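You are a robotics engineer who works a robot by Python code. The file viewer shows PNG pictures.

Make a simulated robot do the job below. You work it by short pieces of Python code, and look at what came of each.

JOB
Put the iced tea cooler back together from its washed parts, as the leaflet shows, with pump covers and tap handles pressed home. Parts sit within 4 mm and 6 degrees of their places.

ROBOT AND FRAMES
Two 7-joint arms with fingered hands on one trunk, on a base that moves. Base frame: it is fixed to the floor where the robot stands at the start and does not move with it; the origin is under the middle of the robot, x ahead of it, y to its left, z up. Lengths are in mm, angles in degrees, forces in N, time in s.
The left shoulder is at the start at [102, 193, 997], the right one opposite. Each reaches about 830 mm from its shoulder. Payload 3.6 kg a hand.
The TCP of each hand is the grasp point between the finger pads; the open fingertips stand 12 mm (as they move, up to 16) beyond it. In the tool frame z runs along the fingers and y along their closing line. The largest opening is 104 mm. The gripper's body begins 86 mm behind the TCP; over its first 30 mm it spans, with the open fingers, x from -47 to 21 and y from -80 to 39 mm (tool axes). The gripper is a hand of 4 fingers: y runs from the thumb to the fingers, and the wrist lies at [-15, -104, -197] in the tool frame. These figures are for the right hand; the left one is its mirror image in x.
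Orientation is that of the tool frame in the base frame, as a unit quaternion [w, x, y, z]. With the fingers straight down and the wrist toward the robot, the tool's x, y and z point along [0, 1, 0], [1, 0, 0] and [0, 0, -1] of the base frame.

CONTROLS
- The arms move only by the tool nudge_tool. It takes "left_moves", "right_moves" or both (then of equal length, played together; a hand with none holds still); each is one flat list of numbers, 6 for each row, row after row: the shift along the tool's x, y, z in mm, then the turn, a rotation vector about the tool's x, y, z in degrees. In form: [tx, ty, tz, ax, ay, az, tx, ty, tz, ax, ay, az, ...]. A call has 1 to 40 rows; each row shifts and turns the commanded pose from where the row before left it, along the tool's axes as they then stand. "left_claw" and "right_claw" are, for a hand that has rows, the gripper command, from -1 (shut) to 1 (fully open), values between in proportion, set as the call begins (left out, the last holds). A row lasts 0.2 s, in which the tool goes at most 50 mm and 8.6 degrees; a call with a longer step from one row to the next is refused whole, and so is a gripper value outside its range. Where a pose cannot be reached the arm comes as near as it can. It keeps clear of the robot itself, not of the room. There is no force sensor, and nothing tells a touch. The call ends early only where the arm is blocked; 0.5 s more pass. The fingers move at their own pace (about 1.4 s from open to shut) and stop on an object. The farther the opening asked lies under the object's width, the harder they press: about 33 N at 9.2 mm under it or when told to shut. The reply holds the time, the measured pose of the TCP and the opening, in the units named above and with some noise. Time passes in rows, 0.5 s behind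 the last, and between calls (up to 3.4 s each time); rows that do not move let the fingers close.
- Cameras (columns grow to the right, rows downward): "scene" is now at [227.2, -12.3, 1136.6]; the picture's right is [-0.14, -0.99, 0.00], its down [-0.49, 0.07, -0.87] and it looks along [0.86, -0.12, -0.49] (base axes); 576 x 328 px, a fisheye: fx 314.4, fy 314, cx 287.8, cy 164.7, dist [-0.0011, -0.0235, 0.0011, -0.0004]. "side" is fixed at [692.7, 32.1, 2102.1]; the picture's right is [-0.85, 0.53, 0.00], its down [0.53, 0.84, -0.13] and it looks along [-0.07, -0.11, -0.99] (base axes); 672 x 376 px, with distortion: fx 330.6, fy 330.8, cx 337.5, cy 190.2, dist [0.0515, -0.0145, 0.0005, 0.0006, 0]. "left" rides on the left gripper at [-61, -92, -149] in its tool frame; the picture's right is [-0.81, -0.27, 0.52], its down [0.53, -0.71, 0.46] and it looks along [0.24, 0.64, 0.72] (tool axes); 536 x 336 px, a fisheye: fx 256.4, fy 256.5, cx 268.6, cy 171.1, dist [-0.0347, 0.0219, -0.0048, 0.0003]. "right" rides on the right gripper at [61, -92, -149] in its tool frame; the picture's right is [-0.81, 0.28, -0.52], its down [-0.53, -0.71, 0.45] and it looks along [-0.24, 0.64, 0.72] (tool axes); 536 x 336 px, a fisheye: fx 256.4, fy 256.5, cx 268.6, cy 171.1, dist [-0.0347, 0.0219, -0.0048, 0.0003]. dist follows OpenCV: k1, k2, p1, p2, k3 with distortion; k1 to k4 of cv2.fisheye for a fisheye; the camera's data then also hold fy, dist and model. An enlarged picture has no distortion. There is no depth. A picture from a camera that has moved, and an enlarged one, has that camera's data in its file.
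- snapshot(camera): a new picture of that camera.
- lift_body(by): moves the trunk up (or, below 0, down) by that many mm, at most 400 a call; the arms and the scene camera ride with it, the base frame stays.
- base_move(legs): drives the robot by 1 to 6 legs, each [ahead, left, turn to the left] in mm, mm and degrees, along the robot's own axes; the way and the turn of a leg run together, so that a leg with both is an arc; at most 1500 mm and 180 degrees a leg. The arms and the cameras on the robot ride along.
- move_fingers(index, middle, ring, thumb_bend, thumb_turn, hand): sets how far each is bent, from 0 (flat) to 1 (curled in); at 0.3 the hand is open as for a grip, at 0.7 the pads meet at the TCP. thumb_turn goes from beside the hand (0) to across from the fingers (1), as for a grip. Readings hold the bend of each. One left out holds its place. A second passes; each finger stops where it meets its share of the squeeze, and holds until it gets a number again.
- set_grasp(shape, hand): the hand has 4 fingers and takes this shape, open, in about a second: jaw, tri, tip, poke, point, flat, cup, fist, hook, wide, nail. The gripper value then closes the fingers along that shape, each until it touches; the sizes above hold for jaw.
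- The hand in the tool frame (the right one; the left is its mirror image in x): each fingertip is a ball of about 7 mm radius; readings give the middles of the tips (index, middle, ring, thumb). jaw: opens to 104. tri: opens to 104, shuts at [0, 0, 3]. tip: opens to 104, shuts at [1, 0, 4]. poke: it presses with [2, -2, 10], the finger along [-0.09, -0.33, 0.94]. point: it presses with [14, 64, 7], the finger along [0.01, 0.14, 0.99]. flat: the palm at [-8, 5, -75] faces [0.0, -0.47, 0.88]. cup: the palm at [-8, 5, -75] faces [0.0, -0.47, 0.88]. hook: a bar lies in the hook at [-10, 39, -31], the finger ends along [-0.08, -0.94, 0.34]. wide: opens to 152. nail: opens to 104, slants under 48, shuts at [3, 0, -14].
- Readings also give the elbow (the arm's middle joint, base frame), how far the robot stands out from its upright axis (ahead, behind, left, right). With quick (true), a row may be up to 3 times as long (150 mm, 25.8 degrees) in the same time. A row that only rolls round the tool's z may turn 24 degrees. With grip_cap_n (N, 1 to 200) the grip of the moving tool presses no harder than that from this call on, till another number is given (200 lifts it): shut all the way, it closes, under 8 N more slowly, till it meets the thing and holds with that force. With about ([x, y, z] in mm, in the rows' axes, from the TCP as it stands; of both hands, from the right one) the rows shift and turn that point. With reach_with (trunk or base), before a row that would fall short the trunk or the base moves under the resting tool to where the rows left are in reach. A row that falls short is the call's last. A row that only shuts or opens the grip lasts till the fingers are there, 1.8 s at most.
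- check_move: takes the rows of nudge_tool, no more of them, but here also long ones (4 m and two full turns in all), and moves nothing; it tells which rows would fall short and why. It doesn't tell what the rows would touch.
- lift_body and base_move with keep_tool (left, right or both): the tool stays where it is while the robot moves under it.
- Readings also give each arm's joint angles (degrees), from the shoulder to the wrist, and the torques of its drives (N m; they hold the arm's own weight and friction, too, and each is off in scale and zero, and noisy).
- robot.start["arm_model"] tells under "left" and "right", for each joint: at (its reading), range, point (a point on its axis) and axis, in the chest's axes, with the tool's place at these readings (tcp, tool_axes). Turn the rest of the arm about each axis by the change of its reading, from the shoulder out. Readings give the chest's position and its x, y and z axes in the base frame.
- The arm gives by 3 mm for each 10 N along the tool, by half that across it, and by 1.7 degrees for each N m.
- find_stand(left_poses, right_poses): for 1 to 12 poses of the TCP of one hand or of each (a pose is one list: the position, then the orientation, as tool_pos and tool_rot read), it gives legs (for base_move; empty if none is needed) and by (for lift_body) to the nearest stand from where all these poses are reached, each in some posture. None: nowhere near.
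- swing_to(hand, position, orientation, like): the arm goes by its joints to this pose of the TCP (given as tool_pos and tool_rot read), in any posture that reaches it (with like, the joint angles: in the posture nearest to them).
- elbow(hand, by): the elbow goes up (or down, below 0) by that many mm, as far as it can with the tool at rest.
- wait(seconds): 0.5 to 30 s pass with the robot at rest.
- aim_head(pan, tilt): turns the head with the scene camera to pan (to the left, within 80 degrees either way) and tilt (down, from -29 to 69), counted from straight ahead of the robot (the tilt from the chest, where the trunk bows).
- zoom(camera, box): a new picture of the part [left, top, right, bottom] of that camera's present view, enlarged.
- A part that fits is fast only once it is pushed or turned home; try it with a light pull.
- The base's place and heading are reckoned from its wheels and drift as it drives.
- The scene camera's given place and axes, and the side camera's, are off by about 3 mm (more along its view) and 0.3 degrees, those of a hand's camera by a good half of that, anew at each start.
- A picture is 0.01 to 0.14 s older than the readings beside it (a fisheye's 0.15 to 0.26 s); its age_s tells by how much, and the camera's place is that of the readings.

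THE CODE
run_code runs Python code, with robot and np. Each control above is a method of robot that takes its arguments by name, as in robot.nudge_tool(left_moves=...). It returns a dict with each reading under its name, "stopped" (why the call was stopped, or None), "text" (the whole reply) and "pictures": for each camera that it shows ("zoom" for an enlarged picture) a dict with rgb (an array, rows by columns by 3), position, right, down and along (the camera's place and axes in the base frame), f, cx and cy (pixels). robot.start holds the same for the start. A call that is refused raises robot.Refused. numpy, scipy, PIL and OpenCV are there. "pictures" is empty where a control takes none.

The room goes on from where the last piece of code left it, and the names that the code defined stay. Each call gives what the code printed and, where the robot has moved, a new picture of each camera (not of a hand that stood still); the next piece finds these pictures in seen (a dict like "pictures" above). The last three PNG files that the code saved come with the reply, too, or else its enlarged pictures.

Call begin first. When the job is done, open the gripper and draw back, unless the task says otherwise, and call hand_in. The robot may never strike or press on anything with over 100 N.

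Request:
begin()

```text
The code runs in /workdir/runs/start0.
clock: 0.0
left_tool_pos: [445.7, 173.8, 1125.5]
left_tool_rot: [0.0, 0.707, 0.707, 0.0]
left_gripper_width: 103.7
left_shape: jaw
left_bend: [0.3, 0.3, 0.3, 0.3, 0.97]
left_fingertips: [[-5.8, 57.5, 2.7], [10.9, 57.8, 4.6], [27.2, 59.5, 0.8], [-0.3, -59.4, 1.5]]
left_joint angles: [159.5, 46.6, -60.8, 107.2, 94.0, -115.2, 60.6]
left_joint torques: [10.52, -1.82, 4.13, -1.5, -0.49, 0.22, 0.21]
left_elbow: [294.2, 401.8, 1132.9]
right_tool_pos: [506.2, -191.2, 1187.4]
right_tool_rot: [0.001, 0.707, 0.707, 0.001]
right_gripper_width: 103.3
right_shape: jaw
right_bend: [0.3, 0.3, 0.3, 0.3, 0.97]
right_fingertips: [[5.6, 58.2, 2.6], [-10.3, 58.5, 4.2], [-27.6, 59.5, 0.3], [0.2, -59.5, 1.9]]
right_joint angles: [164.0, 38.0, -63.7, 82.4, -94.6, 115.2, -136.9]
right_joint torques: [13.02, -1.61, 6.7, -1.42, -0.4, -0.58, 0.25]
right_elbow: [308.1, -364.0, 1159.6]
trunk travel left (down, up): [-225.0, 311.0]
robot x, y, heading: [3.9, 2.0, 0.0]
stands out: [583.0, 294.0, 477.0, 441.0]
chest position: [85.8, 0.5, 1009.9]
chest axes: [[0.7872, 0.0, -0.6166], [0.0, 1.0, 0.0], [0.6166, 0.0, 0.7872]]
head pan, tilt: [-7.8, 29.4]
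at 0 s; pictures: scene, right, left, side
```

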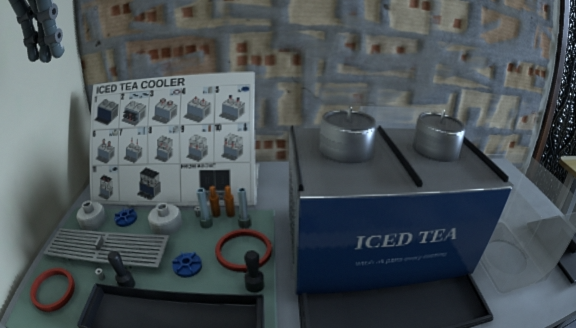

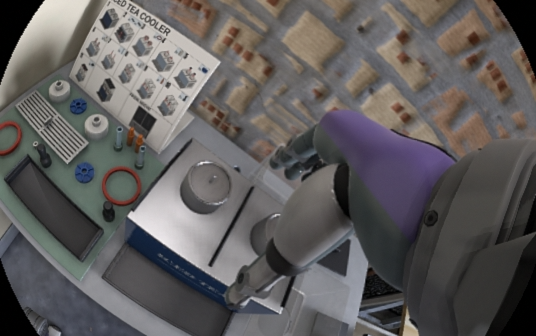

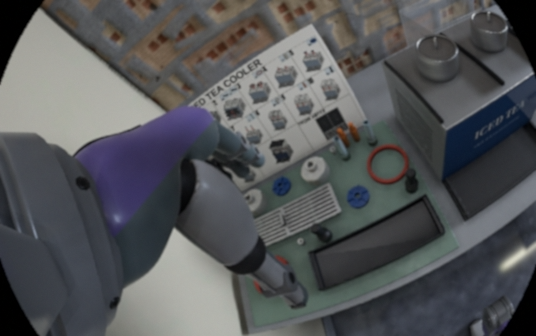

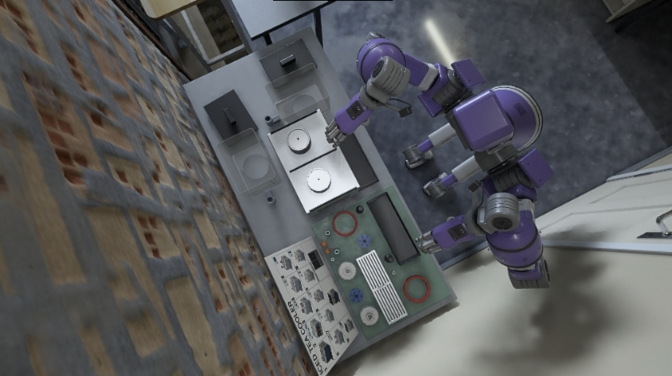

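```python
from PIL import Image
import json
def save(p,name):
    Image.fromarray(p['rgb']).save(name)
def Z(cam,box,name=None):
    r=robot.zoom(camera=cam,box=list(box))
    p=r['pictures']['zoom']
    if name: save(p,name)
    return p
p=Z('scene',[80,65,270,210],'a.png')
print({k:v for k,v in p.items() if k!='rgb'},p['rgb'].shape)
print(robot.start.keys())
print(robot.start['arm_model'])
p=Z('side',[170,20,470,376],'b.png')
```

```text
{'position': array([ 227.2,  -12.3, 1136.6]), 'right': array([-0.1351, -0.9908,  0.    ]), 'down': array([-0.4857,  0.0662, -0.8716]), 'along': array([ 0.8636, -0.1177, -0.4902]), 'f': 754.0, 'cx': 618.6, 'cy': 371.5, 'age_s': 0.224} (576, 576, 3)
dict_keys(['stopped', 'text', 'clock', 'left_tool_pos', 'left_tool_rot', 'left_gripper_width', 'left_shape', 'left_bend', 'left_fingertips', 'left_joint angles', 'left_joint torques', 'left_elbow', 'right_tool_pos', 'right_tool_rot', 'right_gripper_width', 'right_shape', 'right_bend', 'right_fingertips', 'right_joint angles', 'right_joint torques', 'right_elbow', 'trunk travel left (down, up)', 'robot x, y, heading', 'stands out', 'chest position', 'chest axes', 'head pan, tilt', 'pictures', 'arm_model'])
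{'left': {'at': [159.52, 46.56, -60.79, 107.23, 93.96, -115.17, 60.62], 'range': [[-66.0, 170.0], [-23.0, 147.0], [-147.0, 147.0], [2.0, 144.0], [-164.0, 164.0], [-115.0, 115.0], [-172.0, 172.0]], 'point': [[20.0, 124.6, 0.0], [20.0, 192.6, 0.0], [42.5, 260.6, 60.3], [88.2, 401.7, 223.3], [65.6, 344.1, 297.5], [7.6, 189.7, 403.2], [60.7, 189.7, 389.0]], 'axis': [[0.0, -1.0, 0.0], [-0.9368, 0.0, 0.3499], [-0.2406, -0.7261, -0.6441], [0.9417, -0.3355, 0.0265], [0.2961, 0.7883, -0.5395], [-0.2248, -0.4914, -0.8414], [-0.9661, 0.0, 0.2581]], 'slides': [False, False, False, False, False, False, False], 'tcp': [211.4, 174.7, 312.2], 'tool_axes': [[-0.0002, 1.0, -0.0008], [0.7876, 0.0007, 0.6162], [0.6162, -0.0005, -0.7876]]}, 'right': {'at': [163.96, 37.99, -63.73, 82.37, -94.65, 115.16, -136.89], 'range': [[-66.0, 170.0], [-23.0, 147.0], [-147.0, 147.0], [2.0, 144.0], [-164.0, 164.0], [-115.0, 115.0], [-172.0, 172.0]], 'point': [[20.0, -124.6, 0.0], [20.0, -192.6, 0.0], [40.4, -250.2, 70.9], [80.0, -364.0, 255.4], [65.1, -327.5, 343.6], [17.8, -206.4, 490.0], [71.0, -206.4, 475.9]], 'axis': [[0.0, -1.0, 0.0], [0.9611, 0.0, -0.2763], [0.2178, -0.6155, 0.7575], [-0.9371, -0.3488, -0.014], [-0.2415, 0.6188, 0.7475], [-0.1753, 0.7299, -0.6607], [0.9665, -0.0001, -0.2565]], 'slides': [False, False, False, False, False, False, False], 'tcp': [221.8, -191.4, 399.4], 'tool_axes': [[0.0, 1.0, -0.0003], [0.7865, 0.0002, 0.6175], [0.6175, -0.0002, -0.7865]]}}
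at 0 s; pictures: a.png, b.png
```

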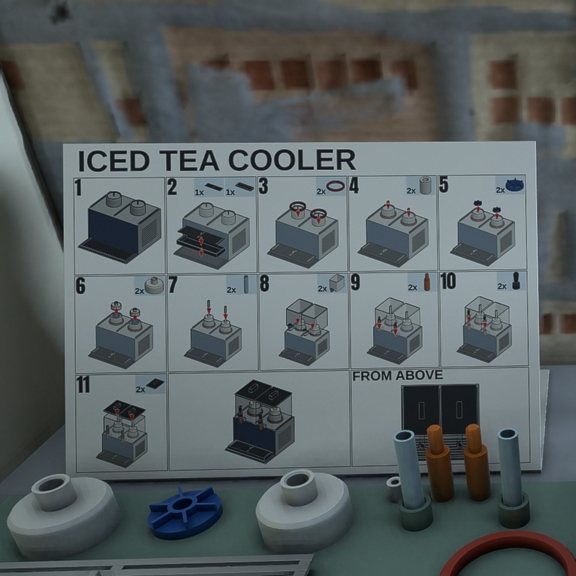

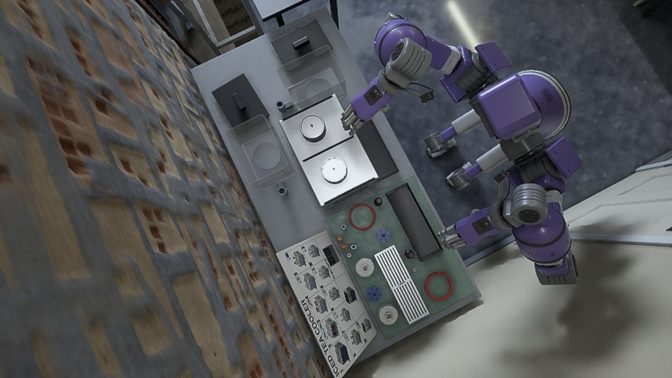

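```python
ims=[]
def grid(ps,name,ncol=2):
    ims=[p['rgb'] if isinstance(p,dict) else p for p in ps]
    h=max(i.shape[0] for i in ims); w=max(i.shape[1] for i in ims)
    nrow=(len(ims)+ncol-1)//ncol
    G=np.zeros((h*nrow,w*ncol,3),np.uint8)
    for k,i in enumerate(ims):
        G[(k//ncol)*h:(k//ncol)*h+i.shape[0],(k%ncol)*w:(k%ncol)*w+i.shape[1]]=i
    Image.fromarray(G).save(name)
p1=Z('scene',[88,80,152,144]);p2=Z('scene',[145,80,209,144]);p3=Z('scene',[195,80,259,144]);
p4=Z('scene',[86,128,150,200]);p5=Z('scene',[140,128,210,200]);p6=Z('scene',[190,125,260,200]);
grid([p1,p2],'a.png');grid([p3,p4],'b.png');grid([p5,p6],'c.png')
```

```text
at 0 s; pictures: a.png, b.png, c.png
```

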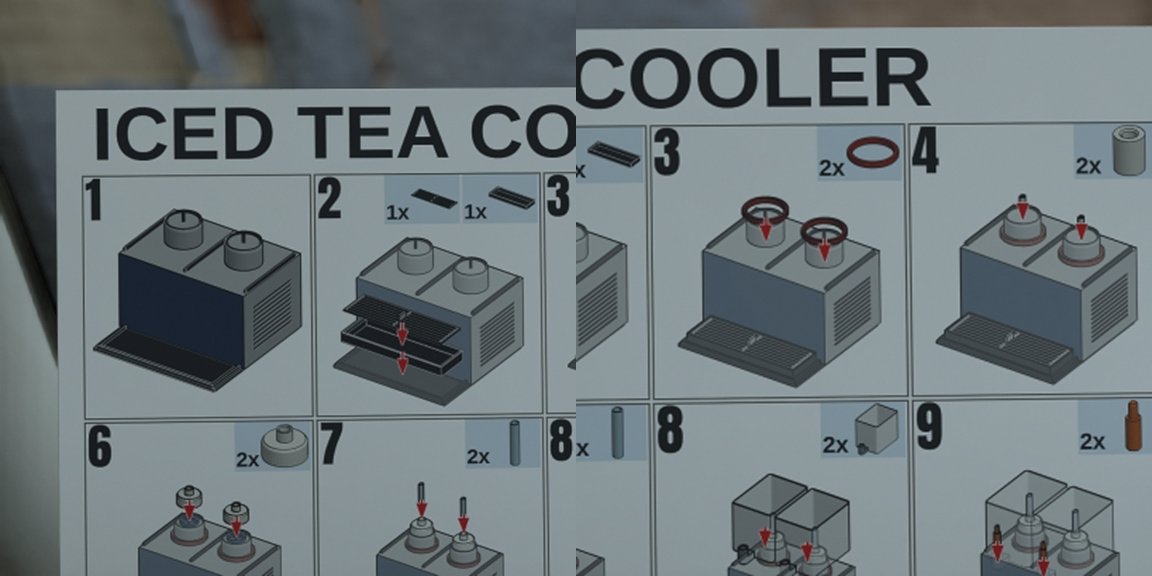

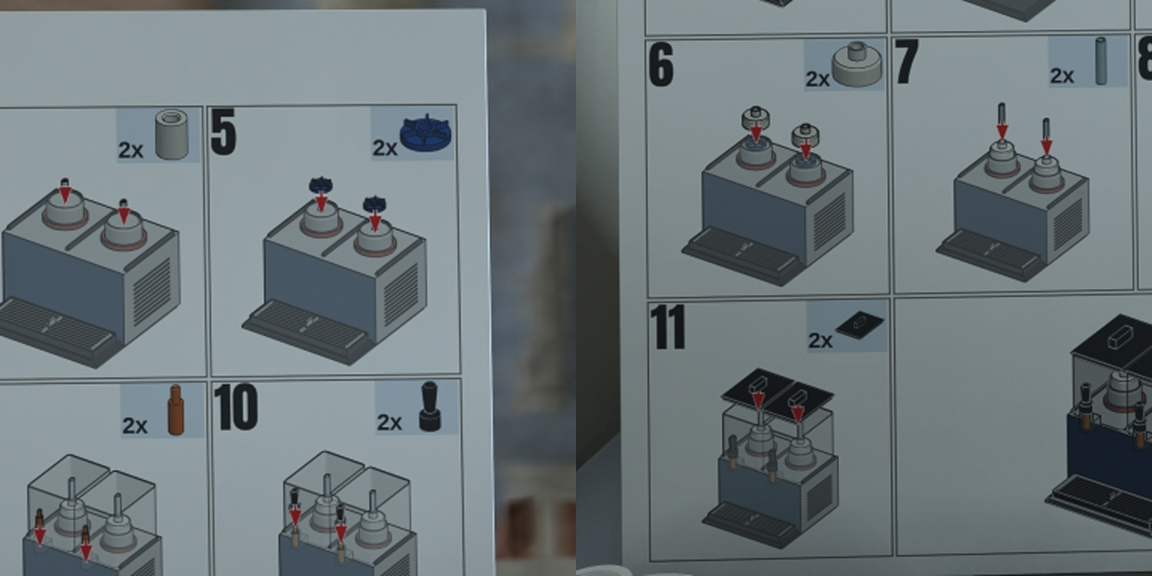

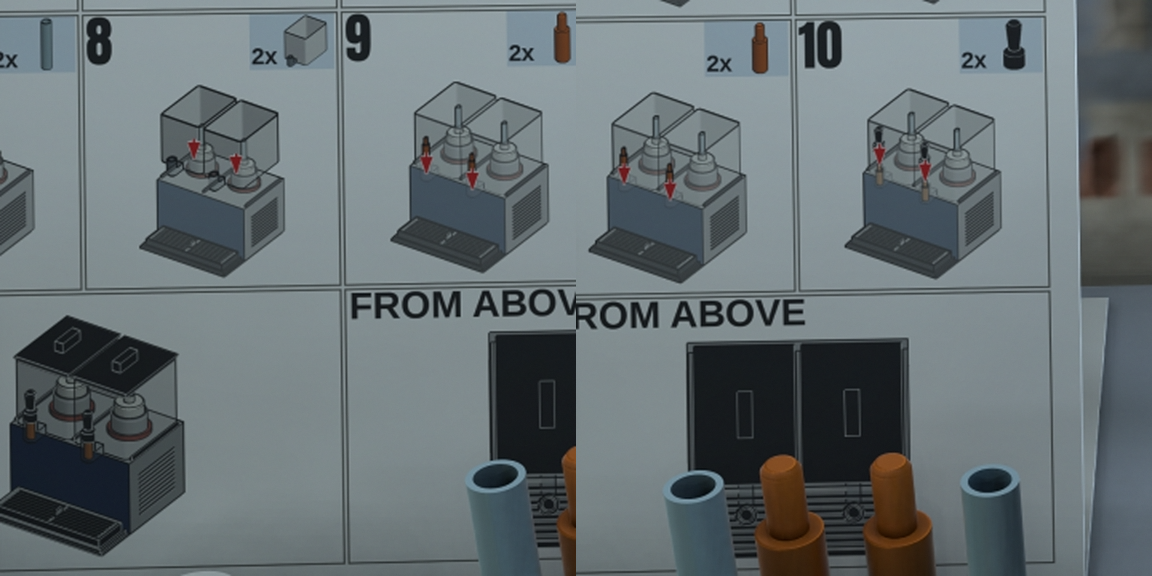

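```python
s1=Z('side',[305,180,465,330],'a.png');s2=Z('side',[190,30,350,215],'b.png');
s3=Z('scene',[10,170,290,328],'c.png')
for s in (s1,s2,s3): print({k:v for k,v in s.items() if k!='rgb'},s['rgb'].shape)
```

```text
{'position': array([ 692.7,   32.1, 2102.1]), 'right': array([-0.8451,  0.5346,  0.    ]), 'down': array([ 0.5302,  0.8382, -0.128 ]), 'along': array([-0.0684, -0.1082, -0.9918]), 'f': 840.3, 'cx': 216.5, 'cy': 25.7, 'age_s': 0.08} (378, 672, 3)
{'position': array([ 692.7,   32.1, 2102.1]), 'right': array([-0.8451,  0.5346,  0.    ]), 'down': array([ 0.5302,  0.8382, -0.128 ]), 'along': array([-0.0684, -0.1082, -0.9918]), 'f': 681.4, 'cx': 473.7, 'cy': 326.5, 'age_s': 0.08} (378, 672, 3)
{'position': array([ 227.2,  -12.3, 1136.6]), 'right': array([-0.1351, -0.9908,  0.    ]), 'down': array([-0.4857,  0.0662, -0.8716]), 'along': array([ 0.8636, -0.1177, -0.4902]), 'f': 375.8, 'cx': 572.9, 'cy': 116.0, 'age_s': 0.224} (576, 576, 3)
at 0 s; pictures: a.png, b.png, c.png
```

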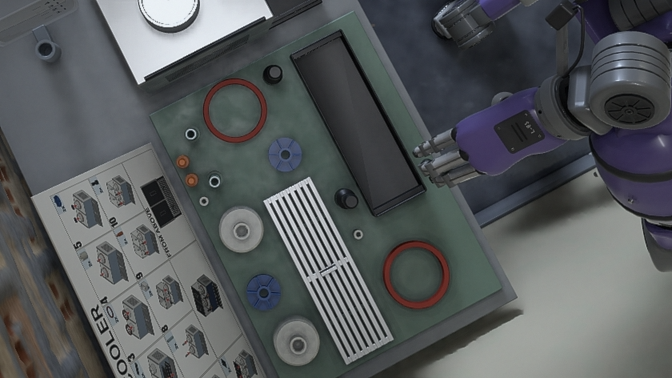

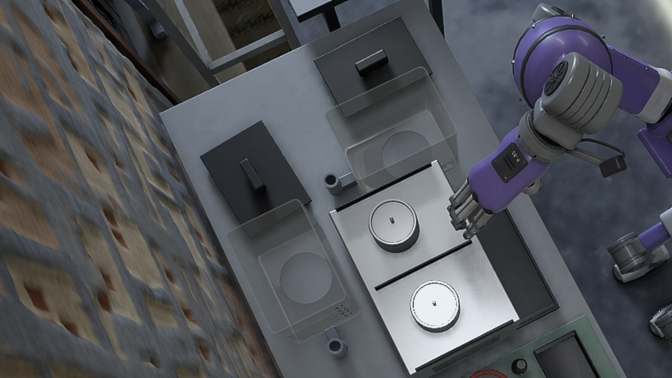

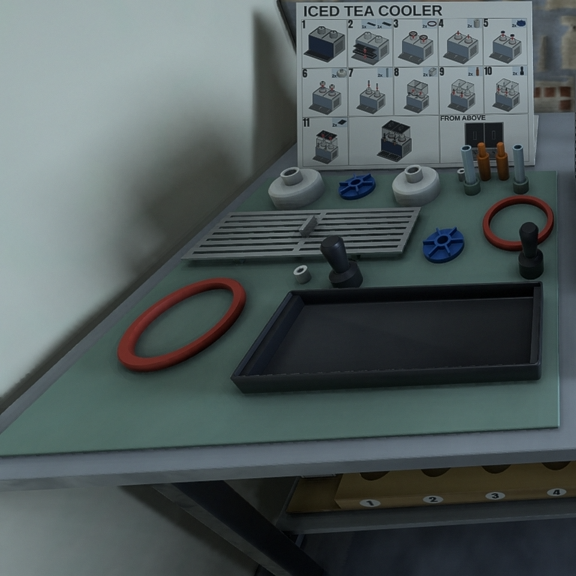

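```python
import cv2
from scipy.spatial.transform import Rotation as Rot
from scipy.optimize import least_squares
print({k:(v if k!='rgb' else v.shape) for k,v in robot.start['pictures']['scene'].items()})
print({k:(v if k!='rgb' else v.shape) for k,v in robot.start['pictures']['side'].items()})
S0={'s1':s1,'s2':s2,'s3':s3}
r=robot.aim_head(pan=-35,tilt=35)
print(r['text'])
```

```text
{'position': array([ 227.2,  -12.3, 1136.6]), 'right': array([-0.1351, -0.9908,  0.    ]), 'down': array([-0.4857,  0.0662, -0.8716]), 'along': array([ 0.8636, -0.1177, -0.4902]), 'f': 314.4, 'cx': 287.8, 'cy': 164.7, 'fy': 314.0, 'dist': array([-0.0011, -0.0235,  0.0011, -0.0004]), 'model': 'fisheye', 'age_s': 0.224, 'rgb': (328, 576, 3)}
{'position': array([ 692.7,   32.1, 2102.1]), 'right': array([-0.8451,  0.5346,  0.    ]), 'down': array([ 0.5302,  0.8382, -0.128 ]), 'along': array([-0.0684, -0.1082, -0.9918]), 'f': 330.6, 'cx': 337.5, 'cy': 190.2, 'fy': 330.8, 'dist': array([ 0.0515, -0.0145,  0.0005,  0.0006,  0.    ]), 'model': 'radial', 'age_s': 0.08, 'rgb': (376, 672, 3)}
clock: 1.3
left_tool_pos: [445.7, 173.8, 1125.5]
left_tool_rot: [0.0, 0.707, 0.707, 0.0]
left_gripper_width: 103.7
left_shape: jaw
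left_bend: [0.3, 0.3, 0.3, 0.3, 0.97]
left_fingertips: [[-5.8, 57.5, 2.7], [10.9, 57.8, 4.6], [27.2, 59.5, 0.8], [-0.3, -59.4, 1.5]]
left_joint angles: [159.5, 46.6, -60.8, 107.2, 94.0, -115.2, 60.6]
left_joint torques: [10.58, -1.63, 4.03, -1.25, -0.48, 0.28, 0.21]
left_elbow: [294.2, 401.8, 1132.9]
right_tool_pos: [506.2, -191.2, 1187.4]
right_tool_rot: [0.001, 0.707, 0.707, 0.001]
right_gripper_width: 103.3
right_shape: jaw
right_bend: [0.3, 0.3, 0.3, 0.3, 0.97]
right_fingertips: [[5.6, 58.2, 2.6], [-10.3, 58.5, 4.2], [-27.6, 59.5, 0.3], [0.2, -59.5, 1.9]]
right_joint angles: [164.0, 38.0, -63.7, 82.4, -94.6, 115.2, -136.9]
right_joint torques: [12.98, -1.94, 6.48, -1.82, -0.41, -0.61, 0.25]
right_elbow: [308.1, -364.0, 1159.6]
trunk travel left (down, up): [-225.0, 311.0]
robot x, y, heading: [3.9, 2.0, 0.0]
stands out: [583.0, 294.0, 477.0, 441.0]
chest position: [85.8, 0.5, 1009.9]
chest axes: [[0.7872, 0.0, -0.6166], [0.0, 1.0, 0.0], [0.6166, 0.0, 0.7872]]
head pan, tilt: [-35.1, 35.0]
at 1 s; pictures: scene, side
```

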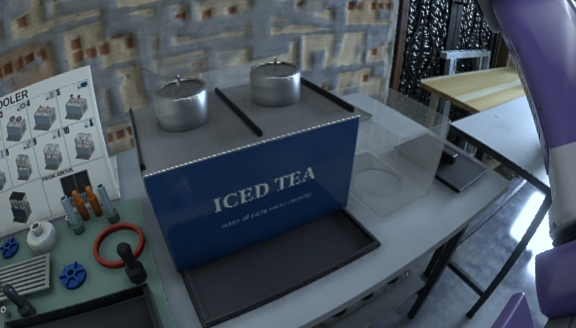

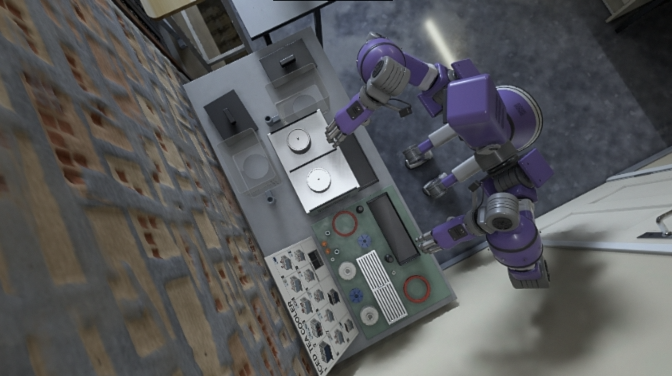

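```python
def camR(p): 
    M=np.array([p['right'],p['down'],p['along']],float).T
    U,_,Vt=np.linalg.svd(M); return U@Vt
def Kd(p):
    return np.array([[p['f'],0,p['cx']],[0,p.get('fy',p['f']),p['cy']],[0,0,1.]])
def ray(p,uv):
    uv=np.array(uv,float).reshape(-1,1,2)
    m=p.get('model')
    if m=='fisheye': n=cv2.fisheye.undistortPoints(uv,Kd(p),np.array(p['dist'],float))
    elif m=='radial': n=cv2.undistortPoints(uv,Kd(p),np.array(p['dist'],float))
    else: n=(uv-[p['cx'],p['cy']])/p['f']
    n=n.reshape(-1,2); d=np.c_[n,np.ones(len(n))]@camR(p).T
    d/=np.linalg.norm(d,axis=1)[:,None]
    return d if len(d)>1 else d[0]
def proj(p,X):
    X=np.array(X,float); one=X.ndim==1; X=X.reshape(-1,3)
    c=(X-p['position'])@camR(p); m=p.get('model')
    if m=='fisheye':
        r=np.hypot(c[:,0],c[:,1]); th=np.arctan2(r,c[:,2]); k=p['dist']
        td=th*(1+k[0]*th**2+k[1]*th**4+k[2]*th**6+k[3]*th**8)
        u=np.c_[p['f']*td*c[:,0]/np.maximum(r,1e-9)+p['cx'],p['fy']*td*c[:,1]/np.maximum(r,1e-9)+p['cy']]
    elif m=='radial':
        u=cv2.projectPoints(c,np.zeros(3),np.zeros(3),Kd(p),np.array(p['dist'],float))[0].reshape(-1,2)
    else: u=c[:,:2]/c[:,2:]*p['f']+[p['cx'],p['cy']]
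    return u[0] if one else u
def onz(p,uv,z):
    d=ray(p,uv); o=np.array(p['position'])
    if d.ndim==1: return o+d*(z-o[2])/d[2]
    return o+d*((z-o[2])/d[:,2])[:,None]
def tri(*obs):
    A=np.zeros((3,3));b=np.zeros(3)
    for p,uv in obs:
        d=ray(p,uv);M=np.eye(3)-np.outer(d,d);A+=M;b+=M@p['position']
    X=np.linalg.solve(A,b)
    e=[np.linalg.norm(np.cross(X-p['position'],ray(p,uv))) for p,uv in obs]
    return X.round(1),np.round(e,1)
np.set_printoptions(suppress=True,precision=2,linewidth=150)
def ZP(cam,X,half,name=None):
    # zoom around a 3D point, half = half-size in px of the full picture
    p=robot.snapshot(camera=cam)['pictures'][cam]
    u=proj(p,X); h,w=p['rgb'].shape[:2]
    box=[max(0,u[0]-half),max(0,u[1]-half),min(w,u[0]+half),min(h,u[1]+half)]
    return Z(cam,[int(round(b)) for b in box],name)
a=Z('scene',[120,40,380,300],'a.png'); b=Z('side',[240,100,380,220],'b.png'); c=Z('scene',[330,70,510,250],'c.png')
A1,B1,C1=a,b,c
```

```text
at 1 s; pictures: a.png, b.png, c.png
```

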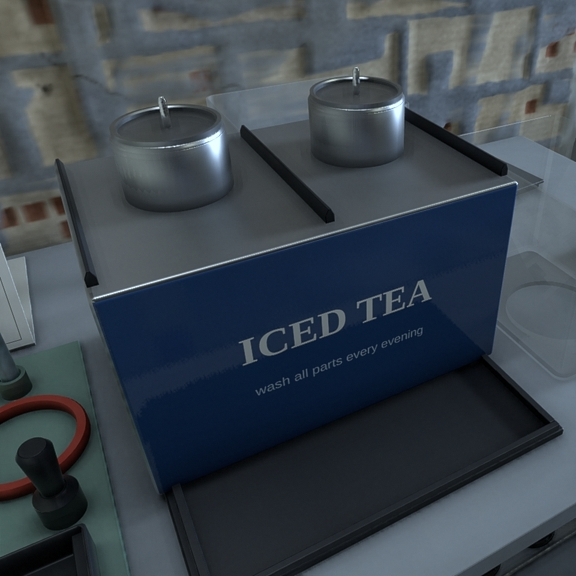

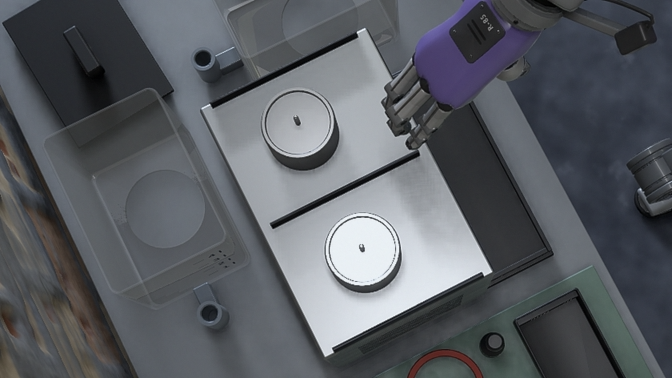

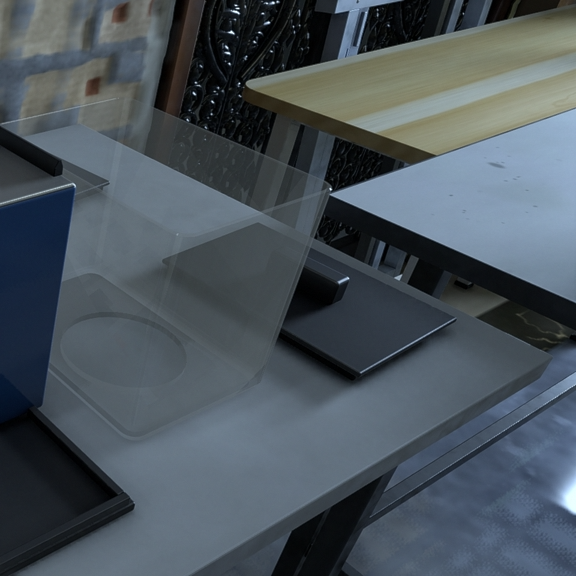

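```python
print('pinL',tri((A1,(162,98)),(B1,(362,246))))
print('pinR',tri((A1,(356,67)),(B1,(297,117))))
print('top FL',tri((A1,(93,299)),(B1,(492,273))))
print('top FR',tri((A1,(517,183)),(B1,(366,28))))
print('shelf FR',tri((A1,(562,431)),(B1,(440,70))))
print('handle',tri((A1,(34,448)),(B1,(492,343))))
print('mat corner',tri((S0['s3'],(556,171)),(S0['s1'],(150,115))))
print('mat corner front',tri((S0['s3'],(559,427)),(S0['s1'],(354,11))))
print('tray FR',tri((S0['s3'],(541,366)),(S0['s1'],(341,30))))
print('tray BR',tri((S0['s3'],(541,284)),(S0['s1'],(291,55))))
print('tray FL',tri((S0['s3'],(231,377)),(S0['s1'],(425,189))))
print('tray BL',tri((S0['s3'],(290,293)),(S0['s1'],(375,215))))
for n,u,v in [('cov1',(291,172),(297,346)),('cov2',(414,169),(241,231)),('imp1',(357,183),(264,292)),('imp2',(443,240),(286,154)),('slv1',(301,270),(358,235)),('slv2',(461,170),(204,201)),
  ('h1',(332,240),(343,199)),('h2',(529,226),(273,73)),('tube1',(467,148),(215,182)),('tube2',(518,147),(191,134)),('pis1',(482,144),(191,181)),('pis2',(501,144),(182,162)),('grknob',(310,220),(328,271))]:
    print(n,tri((S0['s3'],u),(S0['s1'],v)))
```

```text
pinL (array([ 648.6, -160.8,  988.7]), array([2.2, 2.2]))
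pinR (array([ 632.6, -320.2,  989.3]), array([2., 2.]))
top FL (array([536.6, -66.9, 914.7]), array([2., 2.]))
top FR (array([ 502.8, -392.4,  913.8]), array([1.6, 1.6]))
shelf FR (array([ 407.5, -369.9,  711.3]), array([15.1, 15.1]))
handle (array([568.6,  -1.8, 790.8]), array([1.4, 1.4]))
mat corner (array([768.1, -53.9, 718.1]), array([1.4, 1.4]))
mat corner front (array([389.8, -19.5, 714.2]), array([2., 2.]))
tray FR (array([431. ,  -5.1, 741.1]), array([3.3, 3.3]))
tray BR (array([522.3, -12.5, 741.9]), array([1.6, 1.6]))
tray FL (array([458.8, 282.5, 746.3]), array([0.7, 0.7]))
tray BL (array([548.2, 274.1, 744.4]), array([0.7, 0.7]))
cov1 (array([760.8, 368.5, 765.8]), array([0.8, 0.8]))
cov2 (array([740.8, 176.8, 766.9]), array([1.8, 1.8]))
imp1 (array([762.1, 279.5, 732.3]), array([1.7, 1.7]))
imp2 (array([615.5, 117.1, 733.7]), array([1.7, 1.7]))
slv1 (array([588.2, 285.7, 734.9]), array([1.1, 1.1]))
slv2 (array([766.2, 109.6, 738.8]), array([1.1, 1.1]))
h1 (array([579.6, 223. , 790.9]), array([4.4, 4.4]))
h2 (array([567.7,  -2.5, 792.2]), array([1.8, 1.8]))
tube1 (array([733.7,  89. , 804.1]), array([2.9, 2.9]))
tube2 (array([725.7,   9. , 804.2]), array([2.1, 2.1]))
pis1 (array([764.4,  69.2, 789.7]), array([2.3, 2.3]))
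pis2 (array([760.7,  37.7, 789.4]), array([2., 2.]))
grknob (array([659.9, 302.2, 751.9]), array([2.2, 2.2]))
at 1 s; pictures: none, as the robot has not moved
```

```python
import time
sd=robot.start['pictures']['side']
for n,u,z in [('tabFL',(457,302),715),('tabFR',(312,28),715),('tabBR',(183,85),715),('wall floor1',(470,255),0),('wall floor2',(560,200),0),('wall floor 3',(672,162),0),('wheel1',(405,158),60),('wheel2',(424,190),60),('rear',(543,120),200),('other table',(327,3),730),('other table2',(248,38),730)]:
    print(n,onz(sd,u,z))
Z('side',[340,0,672,376],'a.png')
r=robot.aim_head(pan=60,tilt=30); save(robot.snapshot(camera='scene')['pictures']['scene'],'b.png')
r=robot.aim_head(pan=0,tilt=69)
```

```text
tabFL [433.76 518.01 715.  ]
tabFR [ 303.26 -796.93  715.  ]
tabBR [ 918.53 -868.42  715.  ]
wall floor1 [ 70.59 582.78   0.  ]
wall floor2 [-595.98  598.86    0.  ]
wall floor 3 [-1313.1   768.6     0. ]
wheel1 [  83.94 -136.24   60.  ]
wheel2 [97.57 95.14 60.  ]
rear [-675.1   116.86  200.  ]
other table [ 189.17 -851.82  730.  ]
other table2 [ 570.26 -897.1   730.  ]
at 5 s; pictures: scene, side, a.png, b.png
```

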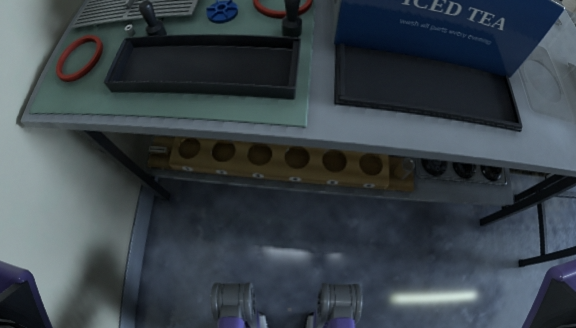

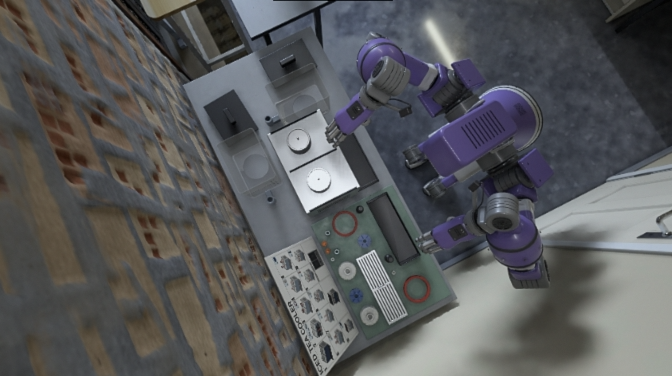

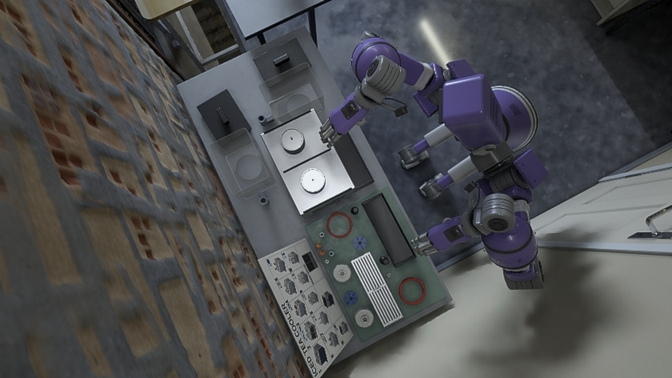

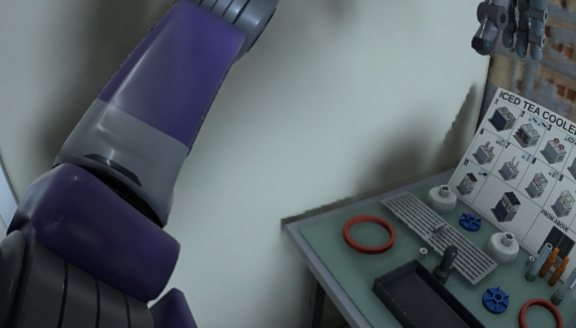

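```python
lib = r'''
import numpy as np, cv2
from PIL import Image
from scipy.spatial.transform import Rotation as Rot, Slerp
from scipy.optimize import least_squares
def Rz(a): return Rot.from_euler('z',a,degrees=True).as_matrix()
def Ry(a): return Rot.from_euler('y',a,degrees=True).as_matrix()
def Rx(a): return Rot.from_euler('x',a,degrees=True).as_matrix()
R0=np.array([[0,1,0],[1,0,0],[0,0,-1.]])   # fingers down, wrist toward robot
WF={'R':Rz(5.85),'t':np.zeros(3)}           # work frame from odometry frame
WS={'R':Rz(5.85),'t':np.zeros(3)}           # for the fixed side camera
CAL={}                                      # camera -> (dt in cam axes, drotvec deg in cam axes)
ST={}
def q2R(q): return Rot.from_quat([q[1],q[2],q[3],q[0]]).as_matrix()
def R2q(R):
    q=Rot.from_matrix(R).as_quat(); return [float(q[3]),float(q[0]),float(q[1]),float(q[2])]
def toW(X): return np.array(X,float)@WF['R'].T+WF['t']
def toB(X): return (np.array(X,float)-WF['t'])@WF['R']
def upd(r):
    ST.update({k:v for k,v in r.items() if k not in('pictures',)})
    if r.get('stopped'): print('STOPPED:',r['stopped'])
    return r
def pose(h): return toW(ST[h+'_tool_pos']), WF['R']@q2R(ST[h+'_tool_rot'])
def convp(p,cam):
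    q=dict(p); F=WS if cam=='side' else WF
    R=camR(p); o=np.array(p['position'],float)
    q['raw']=(o.copy(),R.copy()); q['cam']=cam
    if cam in CAL:
        o=o+R@CAL[cam][0]; R=R@Rot.from_rotvec(CAL[cam][1],degrees=True).as_matrix()
    R=F['R']@R; o=F['R']@o+F['t']
    q['position']=o; q['right'],q['down'],q['along']=R.T
    return q
def snap(cam):
    r=robot.snapshot(camera=cam); return convp(r['pictures'][cam],cam)
def ZW(cam,box,name=None):
    p=convp(robot.zoom(camera=cam,box=[int(round(b)) for b in box])['pictures']['zoom'],cam)
    if name: save(p,name)
    return p
def look(cam,X,mm,name=None):
    # enlarged picture centred on X, about +-mm wide
    p=snap(cam); u=proj(p,X); h,w=p['rgb'].shape[:2]
    half=max(8,mm/np.linalg.norm(np.array(X)-p['position'])*p['f'])
    hx=hy=half
    if cam!='scene': hx=half*1.0; hy=half*1.0
    box=[max(0,u[0]-hx),max(0,u[1]-hy),min(w,u[0]+hx),min(h,u[1]+hy)]
    return ZW(cam,box,name)
def mkrows(p0,Ra,p1,Rb,v=40,w=8,n=None):
    rv=Rot.from_matrix(Ra.T@Rb).as_rotvec(degrees=True); d=np.array(p1,float)-p0
    if n is None: n=max(1,int(np.ceil(max(np.linalg.norm(d)/v,np.linalg.norm(rv)/w))))
    rows=[];R=Ra.copy();dR=Rot.from_rotvec(rv/n,degrees=True).as_matrix()
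    for i in range(n):
        rows.append(list(R.T@d/n)+list(rv/n)); R=R@dR
    return rows
def flat(rows): return [float(round(x,4)) for r in rows for x in r]
def ypr(R):
    M=R@R0.T; return Rot.from_matrix(M).as_euler('ZYX',degrees=True).round(2)
def TR(yaw=0,pitch=0,roll=0): return Rz(yaw)@Ry(pitch)@Rx(roll)@R0
def show(h):
    p,R=pose(h)
    print(h,'p',p.round(1),'ypr',ypr(R),'w',ST[h+'_gripper_width'],'elb',toW(ST[h+'_elbow']).round(0),'q',np.round(ST[h+'_joint angles']).astype(int).tolist())
def chk(h,p1,R1,v=40,w=8):
    p0,Ra=pose(h); r=robot.check_move(**{h+'_moves':flat(mkrows(p0,Ra,p1,R1,v,w))}); return r['text']
'''
open('lib1.py','w').write(lib); exec(lib)
upd(robot.aim_head(pan=0,tilt=35))
r=upd(robot.base_move(legs=[[70,-112,-5.85]]))
print(r['text']); show('left'); show('right')
```

```text
clock: 8.5
left_tool_pos: [524.8, 13.7, 1126.8]
left_tool_rot: [0.0, 0.742, 0.671, 0.0]
left_gripper_width: 103.7
left_shape: jaw
left_bend: [0.3, 0.3, 0.3, 0.3, 0.97]
left_fingertips: [[-5.8, 57.5, 2.7], [10.9, 57.8, 4.6], [27.2, 59.5, 0.8], [-0.3, -59.4, 1.5]]
left_joint angles: [159.5, 46.6, -60.8, 107.2, 94.0, -115.2, 60.6]
left_joint torques: [10.42, -1.62, 4.02, -1.22, -0.5, 0.25, 0.15]
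left_elbow: [397.5, 257.1, 1133.7]
right_tool_pos: [550.0, -356.7, 1187.0]
right_tool_rot: [0.001, 0.742, 0.671, 0.0]
right_gripper_width: 103.3
right_shape: jaw
right_bend: [0.3, 0.3, 0.3, 0.3, 0.97]
right_fingertips: [[5.6, 58.2, 2.6], [-10.3, 58.5, 4.2], [-27.6, 59.5, 0.3], [0.2, -59.5, 1.9]]
right_joint angles: [164.0, 38.0, -63.7, 82.4, -94.7, 115.2, -136.9]
right_joint torques: [13.4, -1.84, 6.6, -1.81, -0.39, -0.59, 0.25]
right_elbow: [333.2, -509.3, 1159.1]
trunk travel left (down, up): [-225.0, 311.0]
robot x, y, heading: [65.2, -115.4, -5.7]
stands out: [583.0, 294.0, 477.0, 441.0]
chest position: [149.9, -125.5, 1009.4]
chest axes: [[0.7831, -0.0793, -0.6169], [0.1009, 0.9949, 0.0003], [0.6137, -0.0625, 0.7871]]
head pan, tilt: [0.0, 35.0]
left p [ 520.7   67.1 1126.8] ypr [0.1 0.  0. ] w 103.7 elb [ 369.  296. 1134.] q [160, 47, -61, 107, 94, -115, 61]
right p [ 583.5 -298.8 1187. ] ypr [ 0.1  -0.08 -0.08] w 103.3 elb [ 383. -473. 1159.] q [164, 38, -64, 82, -95, 115, -137]
at 8 s; pictures: scene, right, left, side
```

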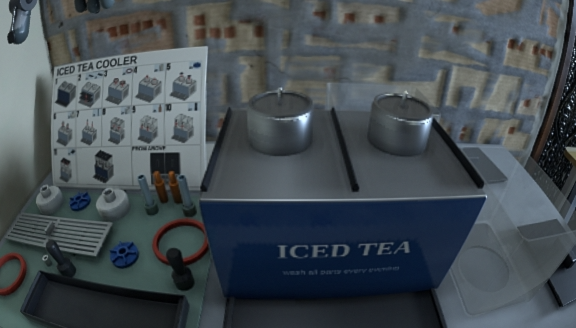

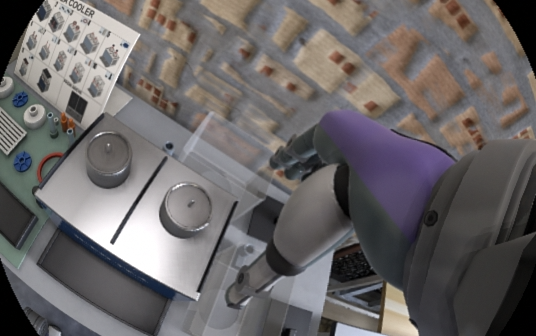

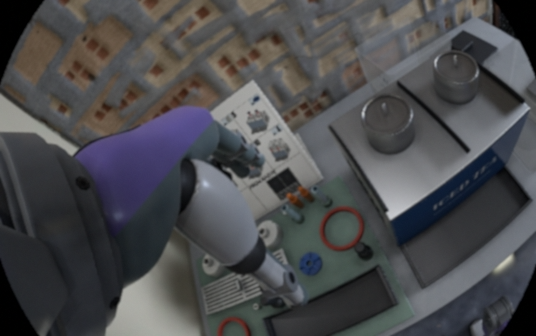

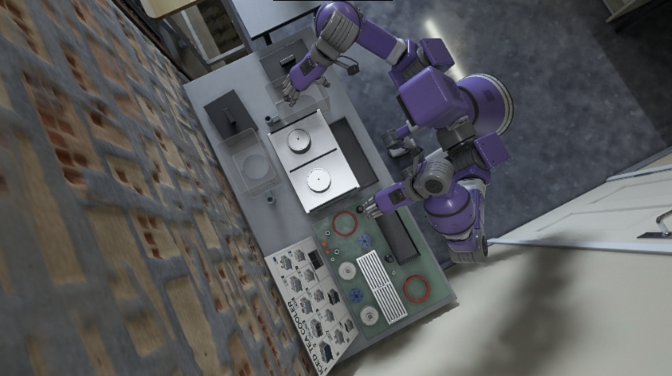

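```python
lib2 = r'''
AM=robot.start['arm_model']
def fk(h,q):
    m=AM[h]; R=np.eye(3); t=np.zeros(3); pts=[]
    for i in range(7):
        a=np.array(m['axis'][i]);a/=np.linalg.norm(a);p=np.array(m['point'][i])
        pts.append(R@p+t)
        Ri=Rot.from_rotvec(a*np.radians(q[i]-m['at'][i])).as_matrix()
        t=R@(p-Ri@p)+t; R=R@Ri
    return R@np.array(m['tcp'])+t, R@np.array(m['tool_axes']).T, np.array(pts)
def chest():
    return toW(ST['chest position']), WF['R']@np.array(ST['chest axes']).T
def fkW(h,q,ch=None):
    c,C=ch or chest(); p,R,pts=fk(h,q); return C@p+c, C@R, pts@C.T+c
def ik(h,p,R,q0=None,ch=None,reg=0.02,mid=0.0):
    q0=np.array(ST[h+'_joint angles'] if q0 is None else q0,float); rg=np.array(AM[h]['range'])
    q0=np.clip(q0,rg[:,0]+1.01,rg[:,1]-1.01); md=rg.mean(1); hw=(rg[:,1]-rg[:,0])/2
    def f(q):
        a,B,_=fkW(h,q,ch)
        return np.r_[a-p,3*Rot.from_matrix(R.T@B).as_rotvec(degrees=True),reg*(q-q0),mid*((q-md)/hw)**3]
    s=least_squares(f,q0,bounds=(rg[:,0]+1,rg[:,1]-1))
    return s.x, np.linalg.norm(s.fun[:3]), np.linalg.norm(s.fun[3:6])/3
def nudge(h,rows,claw=None,cap=None,**kw):
    r=None
    for i in range(0,len(rows),40):
        a={h+'_moves':flat(rows[i:i+40])}
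        if claw is not None: a[h+'_claw']=float(claw)
        if cap is not None: a['grip_cap_n']=cap
        r=upd(robot.nudge_tool(**a,**kw))
        if r.get('stopped'): break
    return r
def go(h,p1=None,R1=None,v=40,w=8,claw=None,cap=None,quiet=False,**kw):
    p0,Ra=pose(h)
    if p1 is None: p1=p0
    if R1 is None: R1=Ra
    r=nudge(h,mkrows(p0,Ra,np.array(p1,float),R1,v,w),claw,cap,**kw)
    p,R=pose(h); e=p-p1; ea=np.linalg.norm(Rot.from_matrix(R1.T@R).as_rotvec(degrees=True))
    if not quiet or np.linalg.norm(e)>3: show(h); print('   err',e.round(1),round(ea,2))
    return r
'''
open('lib2.py','w').write(lib2); exec(lib2)
for h in('left','right'):
    p,R,pts=fkW(h,ST[h+'_joint angles']); print(p,ypr(R),pts[[1,3,5]])
print(chk('left',[560,200,960],TR()))
r=go('left',[560,200,960],TR()); print(r['text'])
```

```text
[ 520.68   65.8  1124.59] [ 0.13  0.13 -0.02] [[ 177.45   83.05  997.12]
 [ 368.59  292.46 1130.72]
 [ 416.67   80.62 1322.09]]
[ 582.84 -300.81 1187.26] [ 0.05 -0.12 -0.03] [[ 177.85 -302.15  997.  ]
 [ 382.65 -473.45 1161.1 ]
 [ 477.92 -315.79 1384.29]]
every row is in reach
left fingertips at the last pose, as now bent (base frame): [[635.0, 129.0, 955.0], [637.0, 146.0, 954.0], [640.0, 163.0, 958.0], [519.0, 147.0, 956.0]]
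left p [561.7 198.3 955.5] ypr [ 0.01  0.08 -0.09] w 103.7 elb [ 265.  385. 1017.] q [132, 78, -62, 122, 82, -90, 42]
   err [ 1.7 -1.7 -4.5] 0.12
clock: 10.1
left_tool_pos: [579.0, 140.0, 955.5]
left_tool_rot: [0.0, 0.742, 0.67, -0.001]
left_gripper_width: 103.7
left_shape: jaw
left_bend: [0.3, 0.3, 0.3, 0.3, 0.97]
left_fingertips: [[-5.8, 57.5, 2.7], [10.9, 57.8, 4.6], [27.2, 59.5, 0.8], [-0.3, -59.4, 1.5]]
left_joint angles: [132.4, 78.1, -62.3, 121.5, 82.3, -89.6, 41.8]
left_joint torques: [9.33, 0.2, 6.16, -0.23, -0.49, 0.33, 0.21]
left_elbow: [302.4, 355.6, 1016.8]
right_tool_pos: [549.9, -356.8, 1187.2]
right_tool_rot: [0.001, 0.742, 0.671, 0.0]
right_gripper_width: 103.3
right_shape: jaw
right_bend: [0.3, 0.3, 0.3, 0.3, 0.97]
right_fingertips: [[5.6, 58.2, 2.6], [-10.3, 58.5, 4.2], [-27.6, 59.5, 0.3], [0.2, -59.5, 1.9]]
right_joint angles: [164.0, 38.0, -63.7, 82.4, -94.6, 115.2, -136.9]
right_joint torques: [13.2, -2.03, 6.48, -1.41, -0.41, -0.55, 0.26]
right_elbow: [333.2, -509.3, 1159.1]
left joints allow a turn about the tool's z of: [150.0, -70.0]
trunk travel left (down, up): [-225.0, 311.0]
robot x, y, heading: [65.4, -115.7, -5.7]
stands out: [583.0, 294.0, 562.0, 441.0]
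chest position: [149.8, -125.6, 1009.5]
chest axes: [[0.7832, -0.0795, -0.6167], [0.101, 0.9949, 0.0001], [0.6135, -0.0623, 0.7872]]
head pan, tilt: [0.0, 35.0]
at 10 s; pictures: scene, left, side
```

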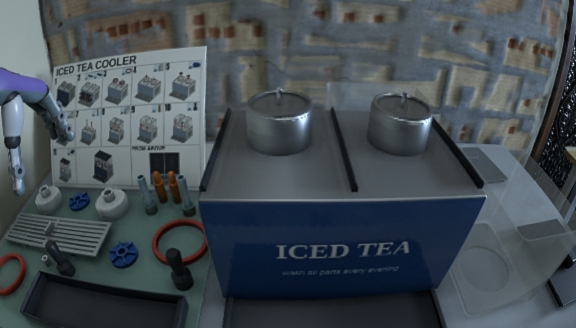

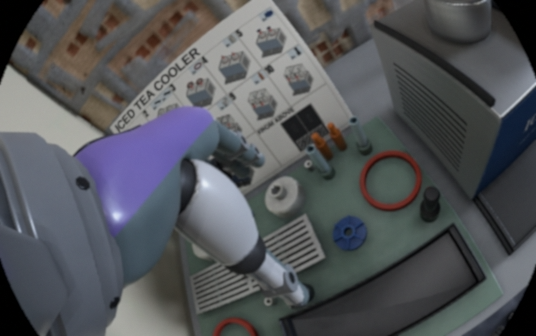

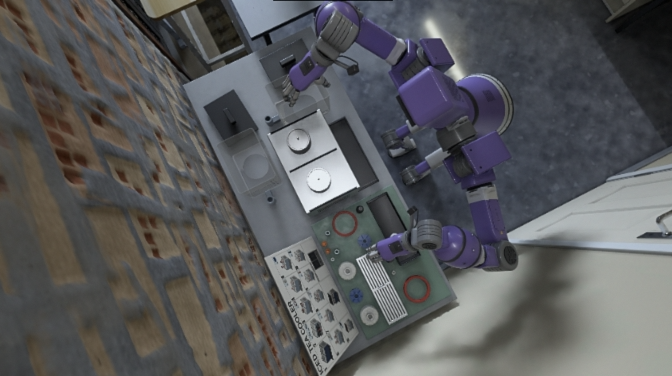

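```python
r=upd(robot.nudge_tool(left_moves=[0,0,0,0,0,0])); show('left')
r=go('left',[560,200,960],TR())
r=upd(robot.nudge_tool(left_moves=[0,0,0,0,0,0])); show('left')
r=go('left',[560,200,960],TR())
r=go('left',[560,200,900],TR())
r=go('left',[560,200,900],TR())
a=ZW('left',[230,60,480,310],'a.png'); print(a['rgb'].shape,a['f'])
```

```text
left p [561.7 198.2 955.8] ypr [0.01 0.   0.  ] w 103.7 elb [ 265.  385. 1017.] q [132, 78, -62, 122, 82, -90, 42]
left p [558.1 200.4 959.6] ypr [0.01 0.   0.  ] w 103.7 elb [ 264.  386. 1017.] q [133, 78, -62, 121, 83, -90, 42]
   err [-1.9  0.4 -0.4] 0.01
left p [558.2 200.5 960.1] ypr [0.01 0.   0.  ] w 103.7 elb [ 266.  385. 1019.] q [133, 78, -62, 121, 83, -90, 42]
left p [559.7 199.4 961.3] ypr [ 0.1   0.16 -0.01] w 103.7 elb [ 264.  382. 1019.] q [133, 78, -62, 121, 83, -90, 42]
   err [-0.3 -0.6  1.3] 0.19
left p [561.3 201.9 900.5] ypr [0.01 0.   0.  ] w 103.7 elb [ 244.  391. 1005.] q [124, 83, -65, 126, 77, -80, 44]
   err [1.3 1.9 0.5] 0.01
left p [558.  200.1 899.7] ypr [0.01 0.   0.  ] w 103.7 elb [ 243.  389. 1004.] q [124, 83, -65, 127, 77, -81, 44]
   err [-2.   0.1 -0.3] 0.01
(536, 536, 3) 355.2
at 13 s; pictures: scene, left, side, a.png
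```

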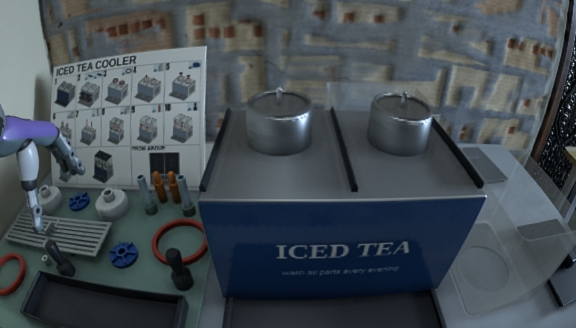

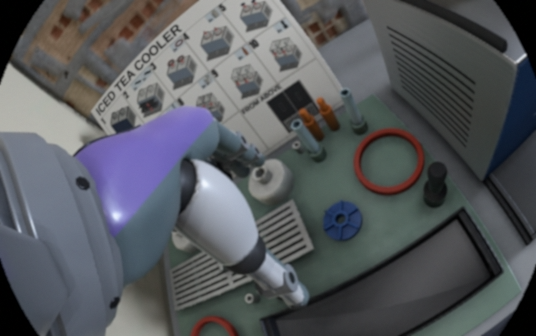

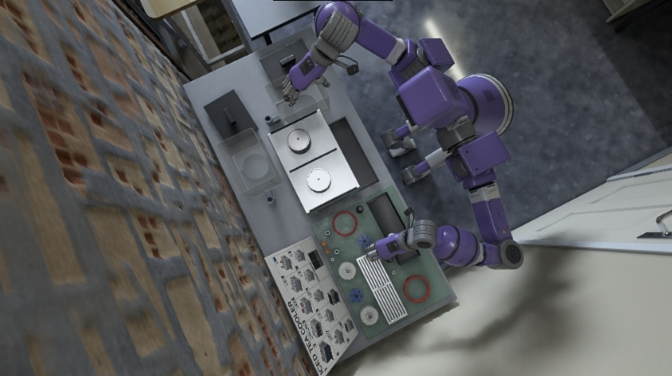

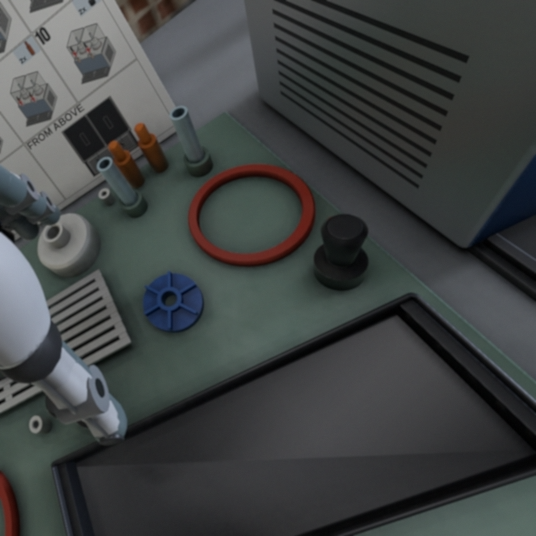

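```python
def step(h,d,n=1,**kw):
    p0,R=pose(h); d=np.array(d,float)
    nudge(h,[list(R.T@d/n)+[0,0,0]]*n,**kw); p,_=pose(h); return p-p0
for d in [[.5,0,0]]*4+[[-.5,0,0]]*4+[[0,1,0]]*3+[[0,-1,0]]*3+[[0,0,-2]]*3+[[0,0,2]]*3+[[10,0,0],[-10,0,0],[0,0,-10],[0,0,10],[0,0,0]]:
    print(d,step('left',d),pose('left')[0])
```

```text
[0.5, 0, 0] [ 2.05 -1.4   0.7 ] [560.06 198.72 900.4 ]
[0.5, 0, 0] [-0.1  -0.01 -0.1 ] [559.96 198.71 900.3 ]
[0.5, 0, 0] [1.07 0.31 0.3 ] [561.04 199.02 900.6 ]
[0.5, 0, 0] [0. 0. 0.] [561.04 199.02 900.6 ]
[-0.5, 0, 0] [-0.57  0.65 -0.5 ] [560.47 199.67 900.1 ]
[-0.5, 0, 0] [-0.21 -0.93  1.5 ] [560.26 198.74 901.6 ]
[-0.5, 0, 0] [ 0.64 -0.34 -1.7 ] [560.9 198.4 899.9]
[-0.5, 0, 0] [-2.41  0.96  1.6 ] [558.49 199.36 901.5 ]
[0, 1, 0] [ 0.01  1.91 -1.6 ] [558.49 201.27 899.9 ]
[0, 1, 0] [ 0.77 -0.63  0.5 ] [559.26 200.65 900.4 ]
[0, 1, 0] [0.21 1.83 0.  ] [559.48 202.48 900.4 ]
[0, -1, 0] [ 0.17 -0.69 -0.1 ] [559.65 201.79 900.3 ]
[0, -1, 0] [-1.37 -2.35 -0.2 ] [558.28 199.44 900.1 ]
[0, -1, 0] [ 0.42 -0.16 -0.4 ] [558.7  199.28 899.7 ]
[0, 0, -2] [ 0.2   0.02 -2.6 ] [558.9 199.3 897.1]
[0, 0, -2] [ 0.71 -0.03 -1.  ] [559.6  199.28 896.1 ]
[0, 0, -2] [ 0.07  0.31 -1.3 ] [559.67 199.58 894.8 ]
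[0, 0, 2] [-0.46 -0.45  0.9 ] [559.22 199.13 895.7 ]
[0, 0, 2] [-0.31  0.07  1.5 ] [558.91 199.2  897.2 ]
[0, 0, 2] [-0.61  0.04  2.9 ] [558.3  199.24 900.1 ]
[10, 0, 0] [10.75  0.1  -0.3 ] [569.05 199.34 899.8 ]
[-10, 0, 0] [-10.6   -0.58   1.6 ] [558.45 198.75 901.4 ]
[0, 0, -10] [  2.39  -0.76 -10.4 ] [560.84 197.99 891.  ]
[0, 0, 10] [-0.56  0.55 10.3 ] [560.28 198.54 901.3 ]
[0, 0, 0] [-0.2  -0.02  0.  ] [560.08 198.52 901.3 ]
at 25 s; pictures: scene, side
```

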